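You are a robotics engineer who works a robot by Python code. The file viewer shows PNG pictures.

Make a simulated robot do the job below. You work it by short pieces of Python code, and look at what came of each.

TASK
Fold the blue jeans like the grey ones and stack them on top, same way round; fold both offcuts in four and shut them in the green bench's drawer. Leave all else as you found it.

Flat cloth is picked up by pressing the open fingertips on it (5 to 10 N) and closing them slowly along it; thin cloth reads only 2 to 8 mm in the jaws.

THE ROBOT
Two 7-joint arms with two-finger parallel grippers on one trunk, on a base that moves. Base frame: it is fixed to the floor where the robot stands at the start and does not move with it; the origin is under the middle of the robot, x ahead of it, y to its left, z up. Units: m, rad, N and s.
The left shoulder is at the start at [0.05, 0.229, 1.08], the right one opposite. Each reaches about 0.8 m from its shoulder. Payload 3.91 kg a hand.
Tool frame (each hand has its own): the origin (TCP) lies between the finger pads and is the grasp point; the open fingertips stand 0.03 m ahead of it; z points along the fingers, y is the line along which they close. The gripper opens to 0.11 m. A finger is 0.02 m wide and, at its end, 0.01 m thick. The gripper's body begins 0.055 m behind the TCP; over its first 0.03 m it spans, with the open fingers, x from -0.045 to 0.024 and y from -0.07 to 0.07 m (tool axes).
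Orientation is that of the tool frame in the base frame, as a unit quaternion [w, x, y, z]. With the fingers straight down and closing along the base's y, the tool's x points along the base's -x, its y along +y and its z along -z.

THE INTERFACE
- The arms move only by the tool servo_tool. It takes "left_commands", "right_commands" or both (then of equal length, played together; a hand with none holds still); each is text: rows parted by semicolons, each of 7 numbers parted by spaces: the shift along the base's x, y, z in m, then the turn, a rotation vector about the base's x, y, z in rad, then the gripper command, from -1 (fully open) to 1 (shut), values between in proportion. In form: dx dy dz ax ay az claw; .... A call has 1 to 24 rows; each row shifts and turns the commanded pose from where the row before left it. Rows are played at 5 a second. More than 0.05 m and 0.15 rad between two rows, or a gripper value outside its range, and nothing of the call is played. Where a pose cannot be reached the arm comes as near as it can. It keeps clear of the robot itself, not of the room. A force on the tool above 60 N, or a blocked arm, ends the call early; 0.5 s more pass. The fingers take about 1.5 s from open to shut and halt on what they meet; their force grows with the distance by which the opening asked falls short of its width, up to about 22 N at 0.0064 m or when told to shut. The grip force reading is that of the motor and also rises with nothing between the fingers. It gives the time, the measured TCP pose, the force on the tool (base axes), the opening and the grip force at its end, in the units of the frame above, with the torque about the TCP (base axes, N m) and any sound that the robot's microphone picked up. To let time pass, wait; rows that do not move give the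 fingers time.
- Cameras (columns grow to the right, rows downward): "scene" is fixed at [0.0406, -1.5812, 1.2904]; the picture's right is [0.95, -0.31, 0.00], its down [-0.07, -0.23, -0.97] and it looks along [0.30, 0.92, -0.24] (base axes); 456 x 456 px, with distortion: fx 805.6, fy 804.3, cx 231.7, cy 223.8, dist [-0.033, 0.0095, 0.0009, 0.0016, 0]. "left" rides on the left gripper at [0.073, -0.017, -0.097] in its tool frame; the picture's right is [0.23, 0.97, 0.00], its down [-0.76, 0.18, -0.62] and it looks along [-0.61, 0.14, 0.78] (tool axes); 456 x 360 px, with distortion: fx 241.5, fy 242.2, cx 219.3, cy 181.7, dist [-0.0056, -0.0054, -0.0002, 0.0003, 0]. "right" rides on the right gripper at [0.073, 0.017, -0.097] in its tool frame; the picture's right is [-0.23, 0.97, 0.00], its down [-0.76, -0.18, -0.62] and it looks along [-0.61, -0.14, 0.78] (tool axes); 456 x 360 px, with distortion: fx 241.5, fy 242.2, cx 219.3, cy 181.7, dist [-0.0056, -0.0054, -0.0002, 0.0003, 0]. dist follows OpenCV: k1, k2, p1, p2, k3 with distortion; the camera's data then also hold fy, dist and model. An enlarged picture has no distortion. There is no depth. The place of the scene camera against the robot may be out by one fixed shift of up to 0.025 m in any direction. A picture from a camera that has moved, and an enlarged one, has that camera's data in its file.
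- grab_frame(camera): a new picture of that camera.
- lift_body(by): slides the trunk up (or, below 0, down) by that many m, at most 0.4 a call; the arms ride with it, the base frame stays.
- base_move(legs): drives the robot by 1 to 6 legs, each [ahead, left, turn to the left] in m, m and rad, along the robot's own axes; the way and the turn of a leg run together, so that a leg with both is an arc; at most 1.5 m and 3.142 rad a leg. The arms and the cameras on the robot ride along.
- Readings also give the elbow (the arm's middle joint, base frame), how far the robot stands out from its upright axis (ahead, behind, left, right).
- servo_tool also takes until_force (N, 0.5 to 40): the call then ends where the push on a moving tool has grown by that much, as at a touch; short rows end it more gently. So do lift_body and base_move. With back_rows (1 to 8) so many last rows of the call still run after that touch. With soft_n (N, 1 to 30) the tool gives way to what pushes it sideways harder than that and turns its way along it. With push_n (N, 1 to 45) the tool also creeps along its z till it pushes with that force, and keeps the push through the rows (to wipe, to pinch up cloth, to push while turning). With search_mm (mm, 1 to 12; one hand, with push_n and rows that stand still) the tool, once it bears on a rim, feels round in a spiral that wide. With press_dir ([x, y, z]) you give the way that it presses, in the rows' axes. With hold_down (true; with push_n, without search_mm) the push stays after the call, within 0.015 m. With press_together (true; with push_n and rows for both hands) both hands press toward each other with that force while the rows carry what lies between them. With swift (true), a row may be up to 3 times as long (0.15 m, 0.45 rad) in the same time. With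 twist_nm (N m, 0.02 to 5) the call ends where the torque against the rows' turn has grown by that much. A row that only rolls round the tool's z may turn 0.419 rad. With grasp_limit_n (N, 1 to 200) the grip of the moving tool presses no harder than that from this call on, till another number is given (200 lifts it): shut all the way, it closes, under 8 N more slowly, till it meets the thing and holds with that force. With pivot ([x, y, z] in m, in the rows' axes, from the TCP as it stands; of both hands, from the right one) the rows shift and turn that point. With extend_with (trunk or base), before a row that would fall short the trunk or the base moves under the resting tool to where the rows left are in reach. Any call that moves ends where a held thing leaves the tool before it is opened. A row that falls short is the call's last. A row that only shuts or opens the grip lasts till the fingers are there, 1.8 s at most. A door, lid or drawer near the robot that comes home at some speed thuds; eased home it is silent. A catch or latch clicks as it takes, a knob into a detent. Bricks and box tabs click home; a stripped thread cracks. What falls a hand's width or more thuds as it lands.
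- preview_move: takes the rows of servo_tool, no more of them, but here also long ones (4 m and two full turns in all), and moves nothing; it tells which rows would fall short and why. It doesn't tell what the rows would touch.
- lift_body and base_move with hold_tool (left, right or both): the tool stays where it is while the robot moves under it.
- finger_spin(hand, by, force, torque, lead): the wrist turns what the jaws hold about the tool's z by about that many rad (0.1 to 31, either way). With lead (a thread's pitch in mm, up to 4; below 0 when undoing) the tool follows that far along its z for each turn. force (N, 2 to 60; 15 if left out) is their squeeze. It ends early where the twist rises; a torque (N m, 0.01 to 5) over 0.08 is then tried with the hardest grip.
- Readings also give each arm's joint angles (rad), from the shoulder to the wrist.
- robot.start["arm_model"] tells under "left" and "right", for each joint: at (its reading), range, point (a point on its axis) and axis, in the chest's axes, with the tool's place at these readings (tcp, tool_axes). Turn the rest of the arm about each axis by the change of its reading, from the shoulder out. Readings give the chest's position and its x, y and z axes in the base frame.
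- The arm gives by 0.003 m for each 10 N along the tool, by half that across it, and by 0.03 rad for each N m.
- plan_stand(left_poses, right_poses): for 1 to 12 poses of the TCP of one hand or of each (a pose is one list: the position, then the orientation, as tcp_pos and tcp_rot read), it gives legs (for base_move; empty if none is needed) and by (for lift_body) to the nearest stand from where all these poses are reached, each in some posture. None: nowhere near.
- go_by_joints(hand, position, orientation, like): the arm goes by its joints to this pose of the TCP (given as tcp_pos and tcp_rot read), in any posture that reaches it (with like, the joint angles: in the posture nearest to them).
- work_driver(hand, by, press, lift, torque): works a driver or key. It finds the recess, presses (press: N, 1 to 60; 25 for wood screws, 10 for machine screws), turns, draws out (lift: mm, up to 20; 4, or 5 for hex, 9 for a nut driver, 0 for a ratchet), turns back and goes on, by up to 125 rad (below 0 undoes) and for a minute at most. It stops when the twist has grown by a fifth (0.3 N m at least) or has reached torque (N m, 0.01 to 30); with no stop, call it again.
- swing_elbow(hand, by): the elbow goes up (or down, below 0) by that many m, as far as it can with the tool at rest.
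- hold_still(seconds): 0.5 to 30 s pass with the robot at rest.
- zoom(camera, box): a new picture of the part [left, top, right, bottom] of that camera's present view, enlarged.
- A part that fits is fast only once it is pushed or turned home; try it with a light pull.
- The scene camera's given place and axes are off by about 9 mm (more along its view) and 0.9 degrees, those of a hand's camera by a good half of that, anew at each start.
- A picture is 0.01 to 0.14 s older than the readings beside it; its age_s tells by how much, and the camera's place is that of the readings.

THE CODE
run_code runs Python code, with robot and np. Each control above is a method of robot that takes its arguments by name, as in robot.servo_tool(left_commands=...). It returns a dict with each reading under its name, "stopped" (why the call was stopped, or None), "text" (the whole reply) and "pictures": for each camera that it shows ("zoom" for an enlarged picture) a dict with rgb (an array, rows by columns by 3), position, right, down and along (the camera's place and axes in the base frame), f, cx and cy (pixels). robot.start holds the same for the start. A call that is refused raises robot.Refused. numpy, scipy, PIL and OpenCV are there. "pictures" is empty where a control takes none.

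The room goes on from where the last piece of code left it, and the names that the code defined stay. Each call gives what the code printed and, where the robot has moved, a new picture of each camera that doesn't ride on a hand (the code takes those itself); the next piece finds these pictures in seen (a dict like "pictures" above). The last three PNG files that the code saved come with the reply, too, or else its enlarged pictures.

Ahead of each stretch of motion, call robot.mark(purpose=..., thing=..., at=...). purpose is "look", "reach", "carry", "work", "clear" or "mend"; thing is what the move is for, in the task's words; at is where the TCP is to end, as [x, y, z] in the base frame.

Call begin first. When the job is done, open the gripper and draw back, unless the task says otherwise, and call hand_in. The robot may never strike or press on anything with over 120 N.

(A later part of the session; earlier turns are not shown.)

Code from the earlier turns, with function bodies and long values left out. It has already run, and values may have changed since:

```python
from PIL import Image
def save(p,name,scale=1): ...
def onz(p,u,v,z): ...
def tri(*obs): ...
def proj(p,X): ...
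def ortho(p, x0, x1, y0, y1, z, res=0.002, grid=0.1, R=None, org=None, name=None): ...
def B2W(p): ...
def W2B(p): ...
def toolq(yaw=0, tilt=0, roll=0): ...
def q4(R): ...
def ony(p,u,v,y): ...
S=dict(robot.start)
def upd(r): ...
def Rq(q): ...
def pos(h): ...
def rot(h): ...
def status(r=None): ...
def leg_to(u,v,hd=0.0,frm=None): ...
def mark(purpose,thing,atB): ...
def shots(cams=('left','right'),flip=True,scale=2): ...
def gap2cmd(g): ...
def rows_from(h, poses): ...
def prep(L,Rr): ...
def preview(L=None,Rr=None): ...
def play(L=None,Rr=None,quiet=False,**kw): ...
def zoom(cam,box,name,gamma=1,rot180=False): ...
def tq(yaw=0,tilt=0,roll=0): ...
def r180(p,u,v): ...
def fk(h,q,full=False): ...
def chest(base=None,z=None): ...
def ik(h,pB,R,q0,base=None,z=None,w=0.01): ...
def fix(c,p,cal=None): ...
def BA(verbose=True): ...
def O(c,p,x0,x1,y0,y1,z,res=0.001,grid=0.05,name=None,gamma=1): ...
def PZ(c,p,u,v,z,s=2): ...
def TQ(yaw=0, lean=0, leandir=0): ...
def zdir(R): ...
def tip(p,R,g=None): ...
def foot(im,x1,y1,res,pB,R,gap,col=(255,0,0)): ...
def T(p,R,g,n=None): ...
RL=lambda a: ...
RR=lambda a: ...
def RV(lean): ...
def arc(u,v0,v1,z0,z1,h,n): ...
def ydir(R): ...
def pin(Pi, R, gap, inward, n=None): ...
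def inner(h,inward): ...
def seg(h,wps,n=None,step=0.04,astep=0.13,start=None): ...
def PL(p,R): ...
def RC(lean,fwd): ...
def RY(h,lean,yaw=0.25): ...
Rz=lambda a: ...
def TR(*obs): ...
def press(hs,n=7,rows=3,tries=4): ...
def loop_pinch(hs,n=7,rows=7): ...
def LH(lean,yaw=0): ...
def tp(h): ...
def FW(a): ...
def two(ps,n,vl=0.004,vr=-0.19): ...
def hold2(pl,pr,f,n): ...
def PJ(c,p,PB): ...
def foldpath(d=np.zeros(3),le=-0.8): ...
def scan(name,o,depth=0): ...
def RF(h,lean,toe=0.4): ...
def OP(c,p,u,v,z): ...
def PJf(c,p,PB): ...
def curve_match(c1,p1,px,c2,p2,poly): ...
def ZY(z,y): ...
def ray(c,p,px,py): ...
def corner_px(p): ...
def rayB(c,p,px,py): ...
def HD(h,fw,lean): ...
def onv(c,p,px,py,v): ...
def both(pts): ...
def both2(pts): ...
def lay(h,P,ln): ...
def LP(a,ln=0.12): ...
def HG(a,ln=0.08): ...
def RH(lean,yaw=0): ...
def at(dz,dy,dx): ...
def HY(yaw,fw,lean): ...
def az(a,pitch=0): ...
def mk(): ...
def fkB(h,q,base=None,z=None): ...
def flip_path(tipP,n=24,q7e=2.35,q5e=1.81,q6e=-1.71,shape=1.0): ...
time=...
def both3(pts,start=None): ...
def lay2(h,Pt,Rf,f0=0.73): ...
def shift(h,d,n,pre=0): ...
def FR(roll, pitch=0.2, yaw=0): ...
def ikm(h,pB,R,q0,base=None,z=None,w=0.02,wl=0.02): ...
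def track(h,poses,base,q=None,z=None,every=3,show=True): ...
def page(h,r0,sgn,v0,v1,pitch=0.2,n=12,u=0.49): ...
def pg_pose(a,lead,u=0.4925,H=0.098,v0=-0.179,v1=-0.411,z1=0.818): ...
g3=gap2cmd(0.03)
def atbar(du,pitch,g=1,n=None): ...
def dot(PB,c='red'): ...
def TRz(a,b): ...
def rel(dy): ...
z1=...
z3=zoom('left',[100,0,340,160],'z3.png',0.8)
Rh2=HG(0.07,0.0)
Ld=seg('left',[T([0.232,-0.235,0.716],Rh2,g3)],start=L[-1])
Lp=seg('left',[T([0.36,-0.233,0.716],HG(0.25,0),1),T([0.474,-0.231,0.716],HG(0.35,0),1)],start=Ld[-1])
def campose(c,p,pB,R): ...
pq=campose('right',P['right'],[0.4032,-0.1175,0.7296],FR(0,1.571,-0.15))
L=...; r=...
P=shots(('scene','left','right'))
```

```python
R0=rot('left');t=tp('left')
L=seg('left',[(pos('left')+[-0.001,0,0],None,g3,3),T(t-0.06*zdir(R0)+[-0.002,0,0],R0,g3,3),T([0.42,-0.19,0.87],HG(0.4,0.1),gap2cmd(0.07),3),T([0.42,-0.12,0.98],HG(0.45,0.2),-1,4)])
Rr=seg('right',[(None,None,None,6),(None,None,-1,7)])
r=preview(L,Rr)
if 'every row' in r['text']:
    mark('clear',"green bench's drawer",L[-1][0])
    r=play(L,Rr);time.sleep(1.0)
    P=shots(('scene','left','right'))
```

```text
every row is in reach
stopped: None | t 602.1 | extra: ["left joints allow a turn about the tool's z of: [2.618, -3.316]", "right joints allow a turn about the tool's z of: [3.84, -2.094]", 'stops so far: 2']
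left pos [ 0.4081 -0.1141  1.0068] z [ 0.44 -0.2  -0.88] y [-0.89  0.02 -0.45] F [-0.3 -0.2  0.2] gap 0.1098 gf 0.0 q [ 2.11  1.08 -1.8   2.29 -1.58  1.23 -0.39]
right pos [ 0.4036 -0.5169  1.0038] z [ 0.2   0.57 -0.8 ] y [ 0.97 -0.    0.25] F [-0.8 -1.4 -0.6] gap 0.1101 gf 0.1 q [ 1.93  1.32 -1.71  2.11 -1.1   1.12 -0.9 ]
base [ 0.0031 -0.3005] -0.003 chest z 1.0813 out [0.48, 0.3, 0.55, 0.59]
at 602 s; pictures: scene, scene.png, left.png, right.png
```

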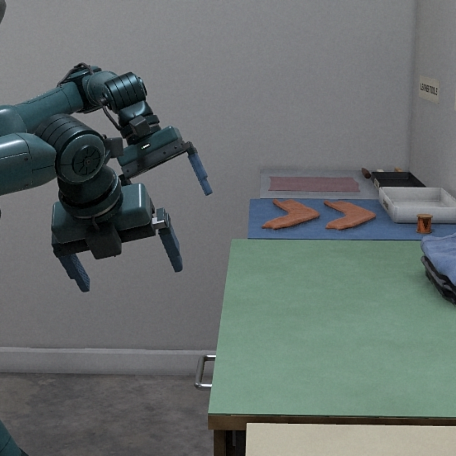

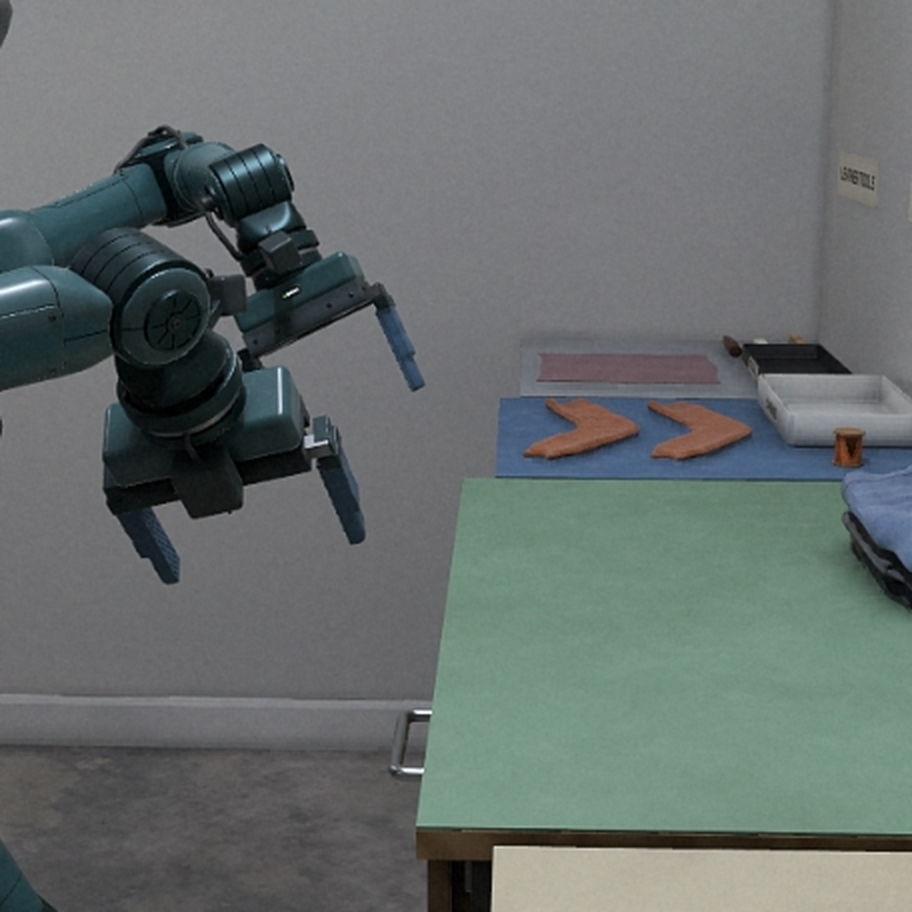

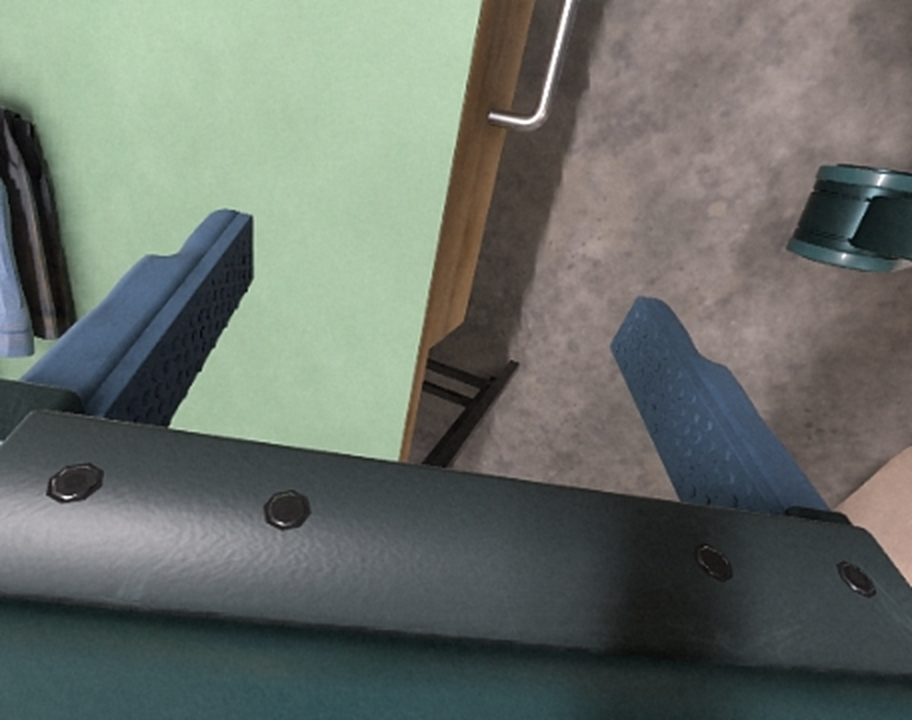

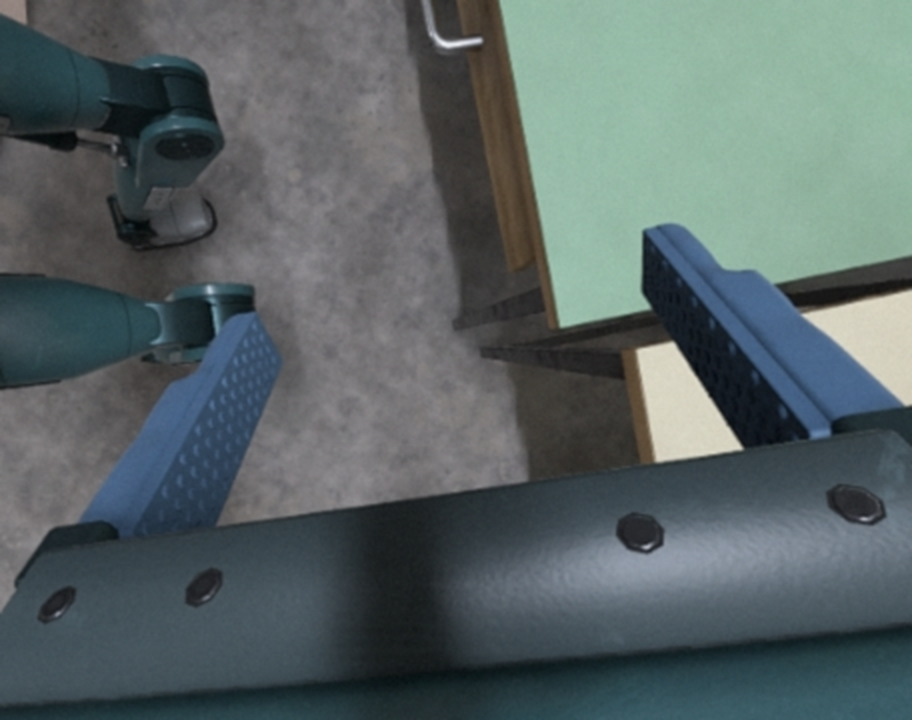

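```python
a=np.asarray(robot.start['pictures']['scene']['rgb']).astype(np.uint8);b=np.asarray(P['scene']['rgb']).astype(np.uint8)
Image.fromarray(np.hstack([a,b])).resize((1596,798),Image.LANCZOS).save('cmp.png')
z1=zoom('scene',[376,200,456,320],'z1.png',0.7)
```

```text
at 602 s; pictures: cmp.png, z1.png
```

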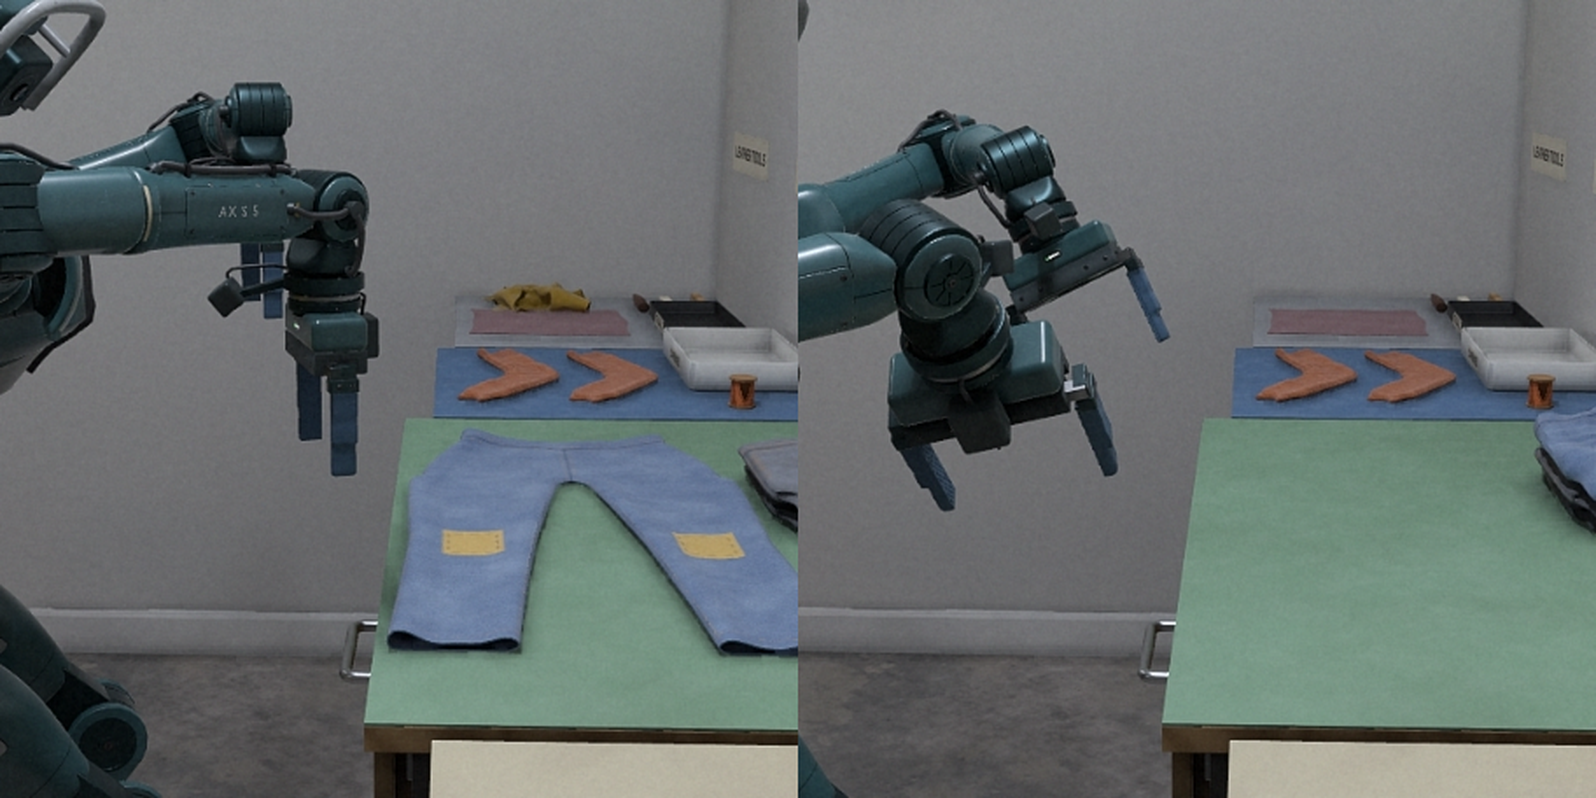

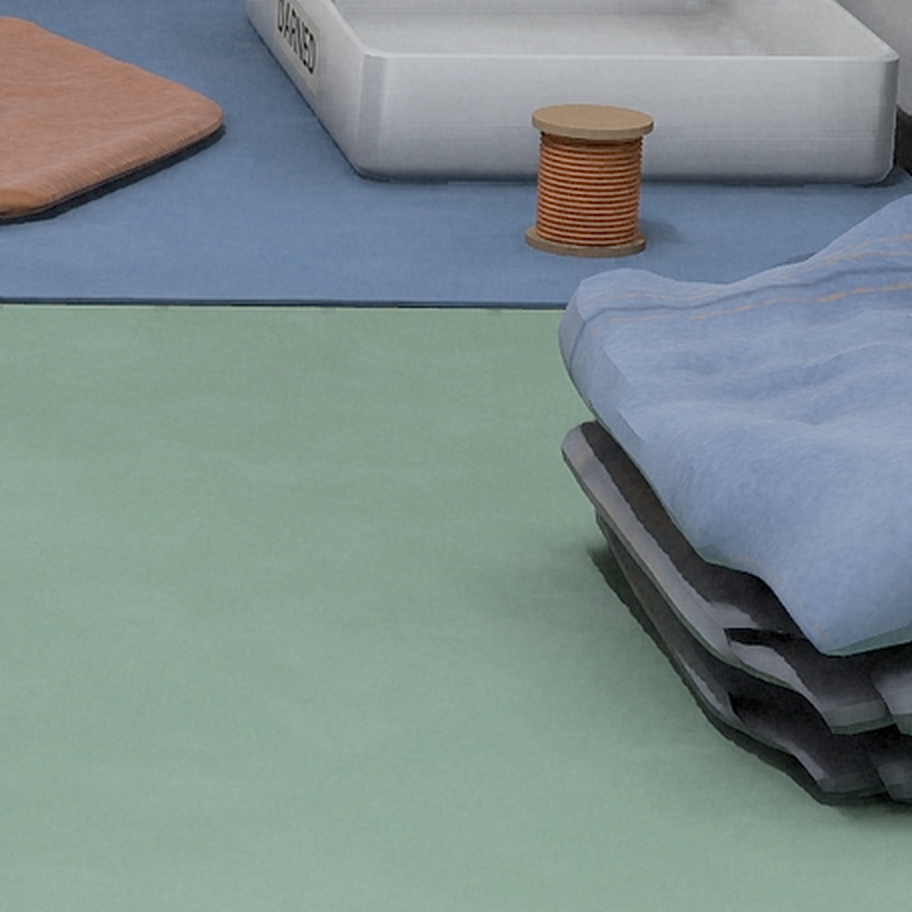

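Request:
hand_in()

```text
Handed in.
```

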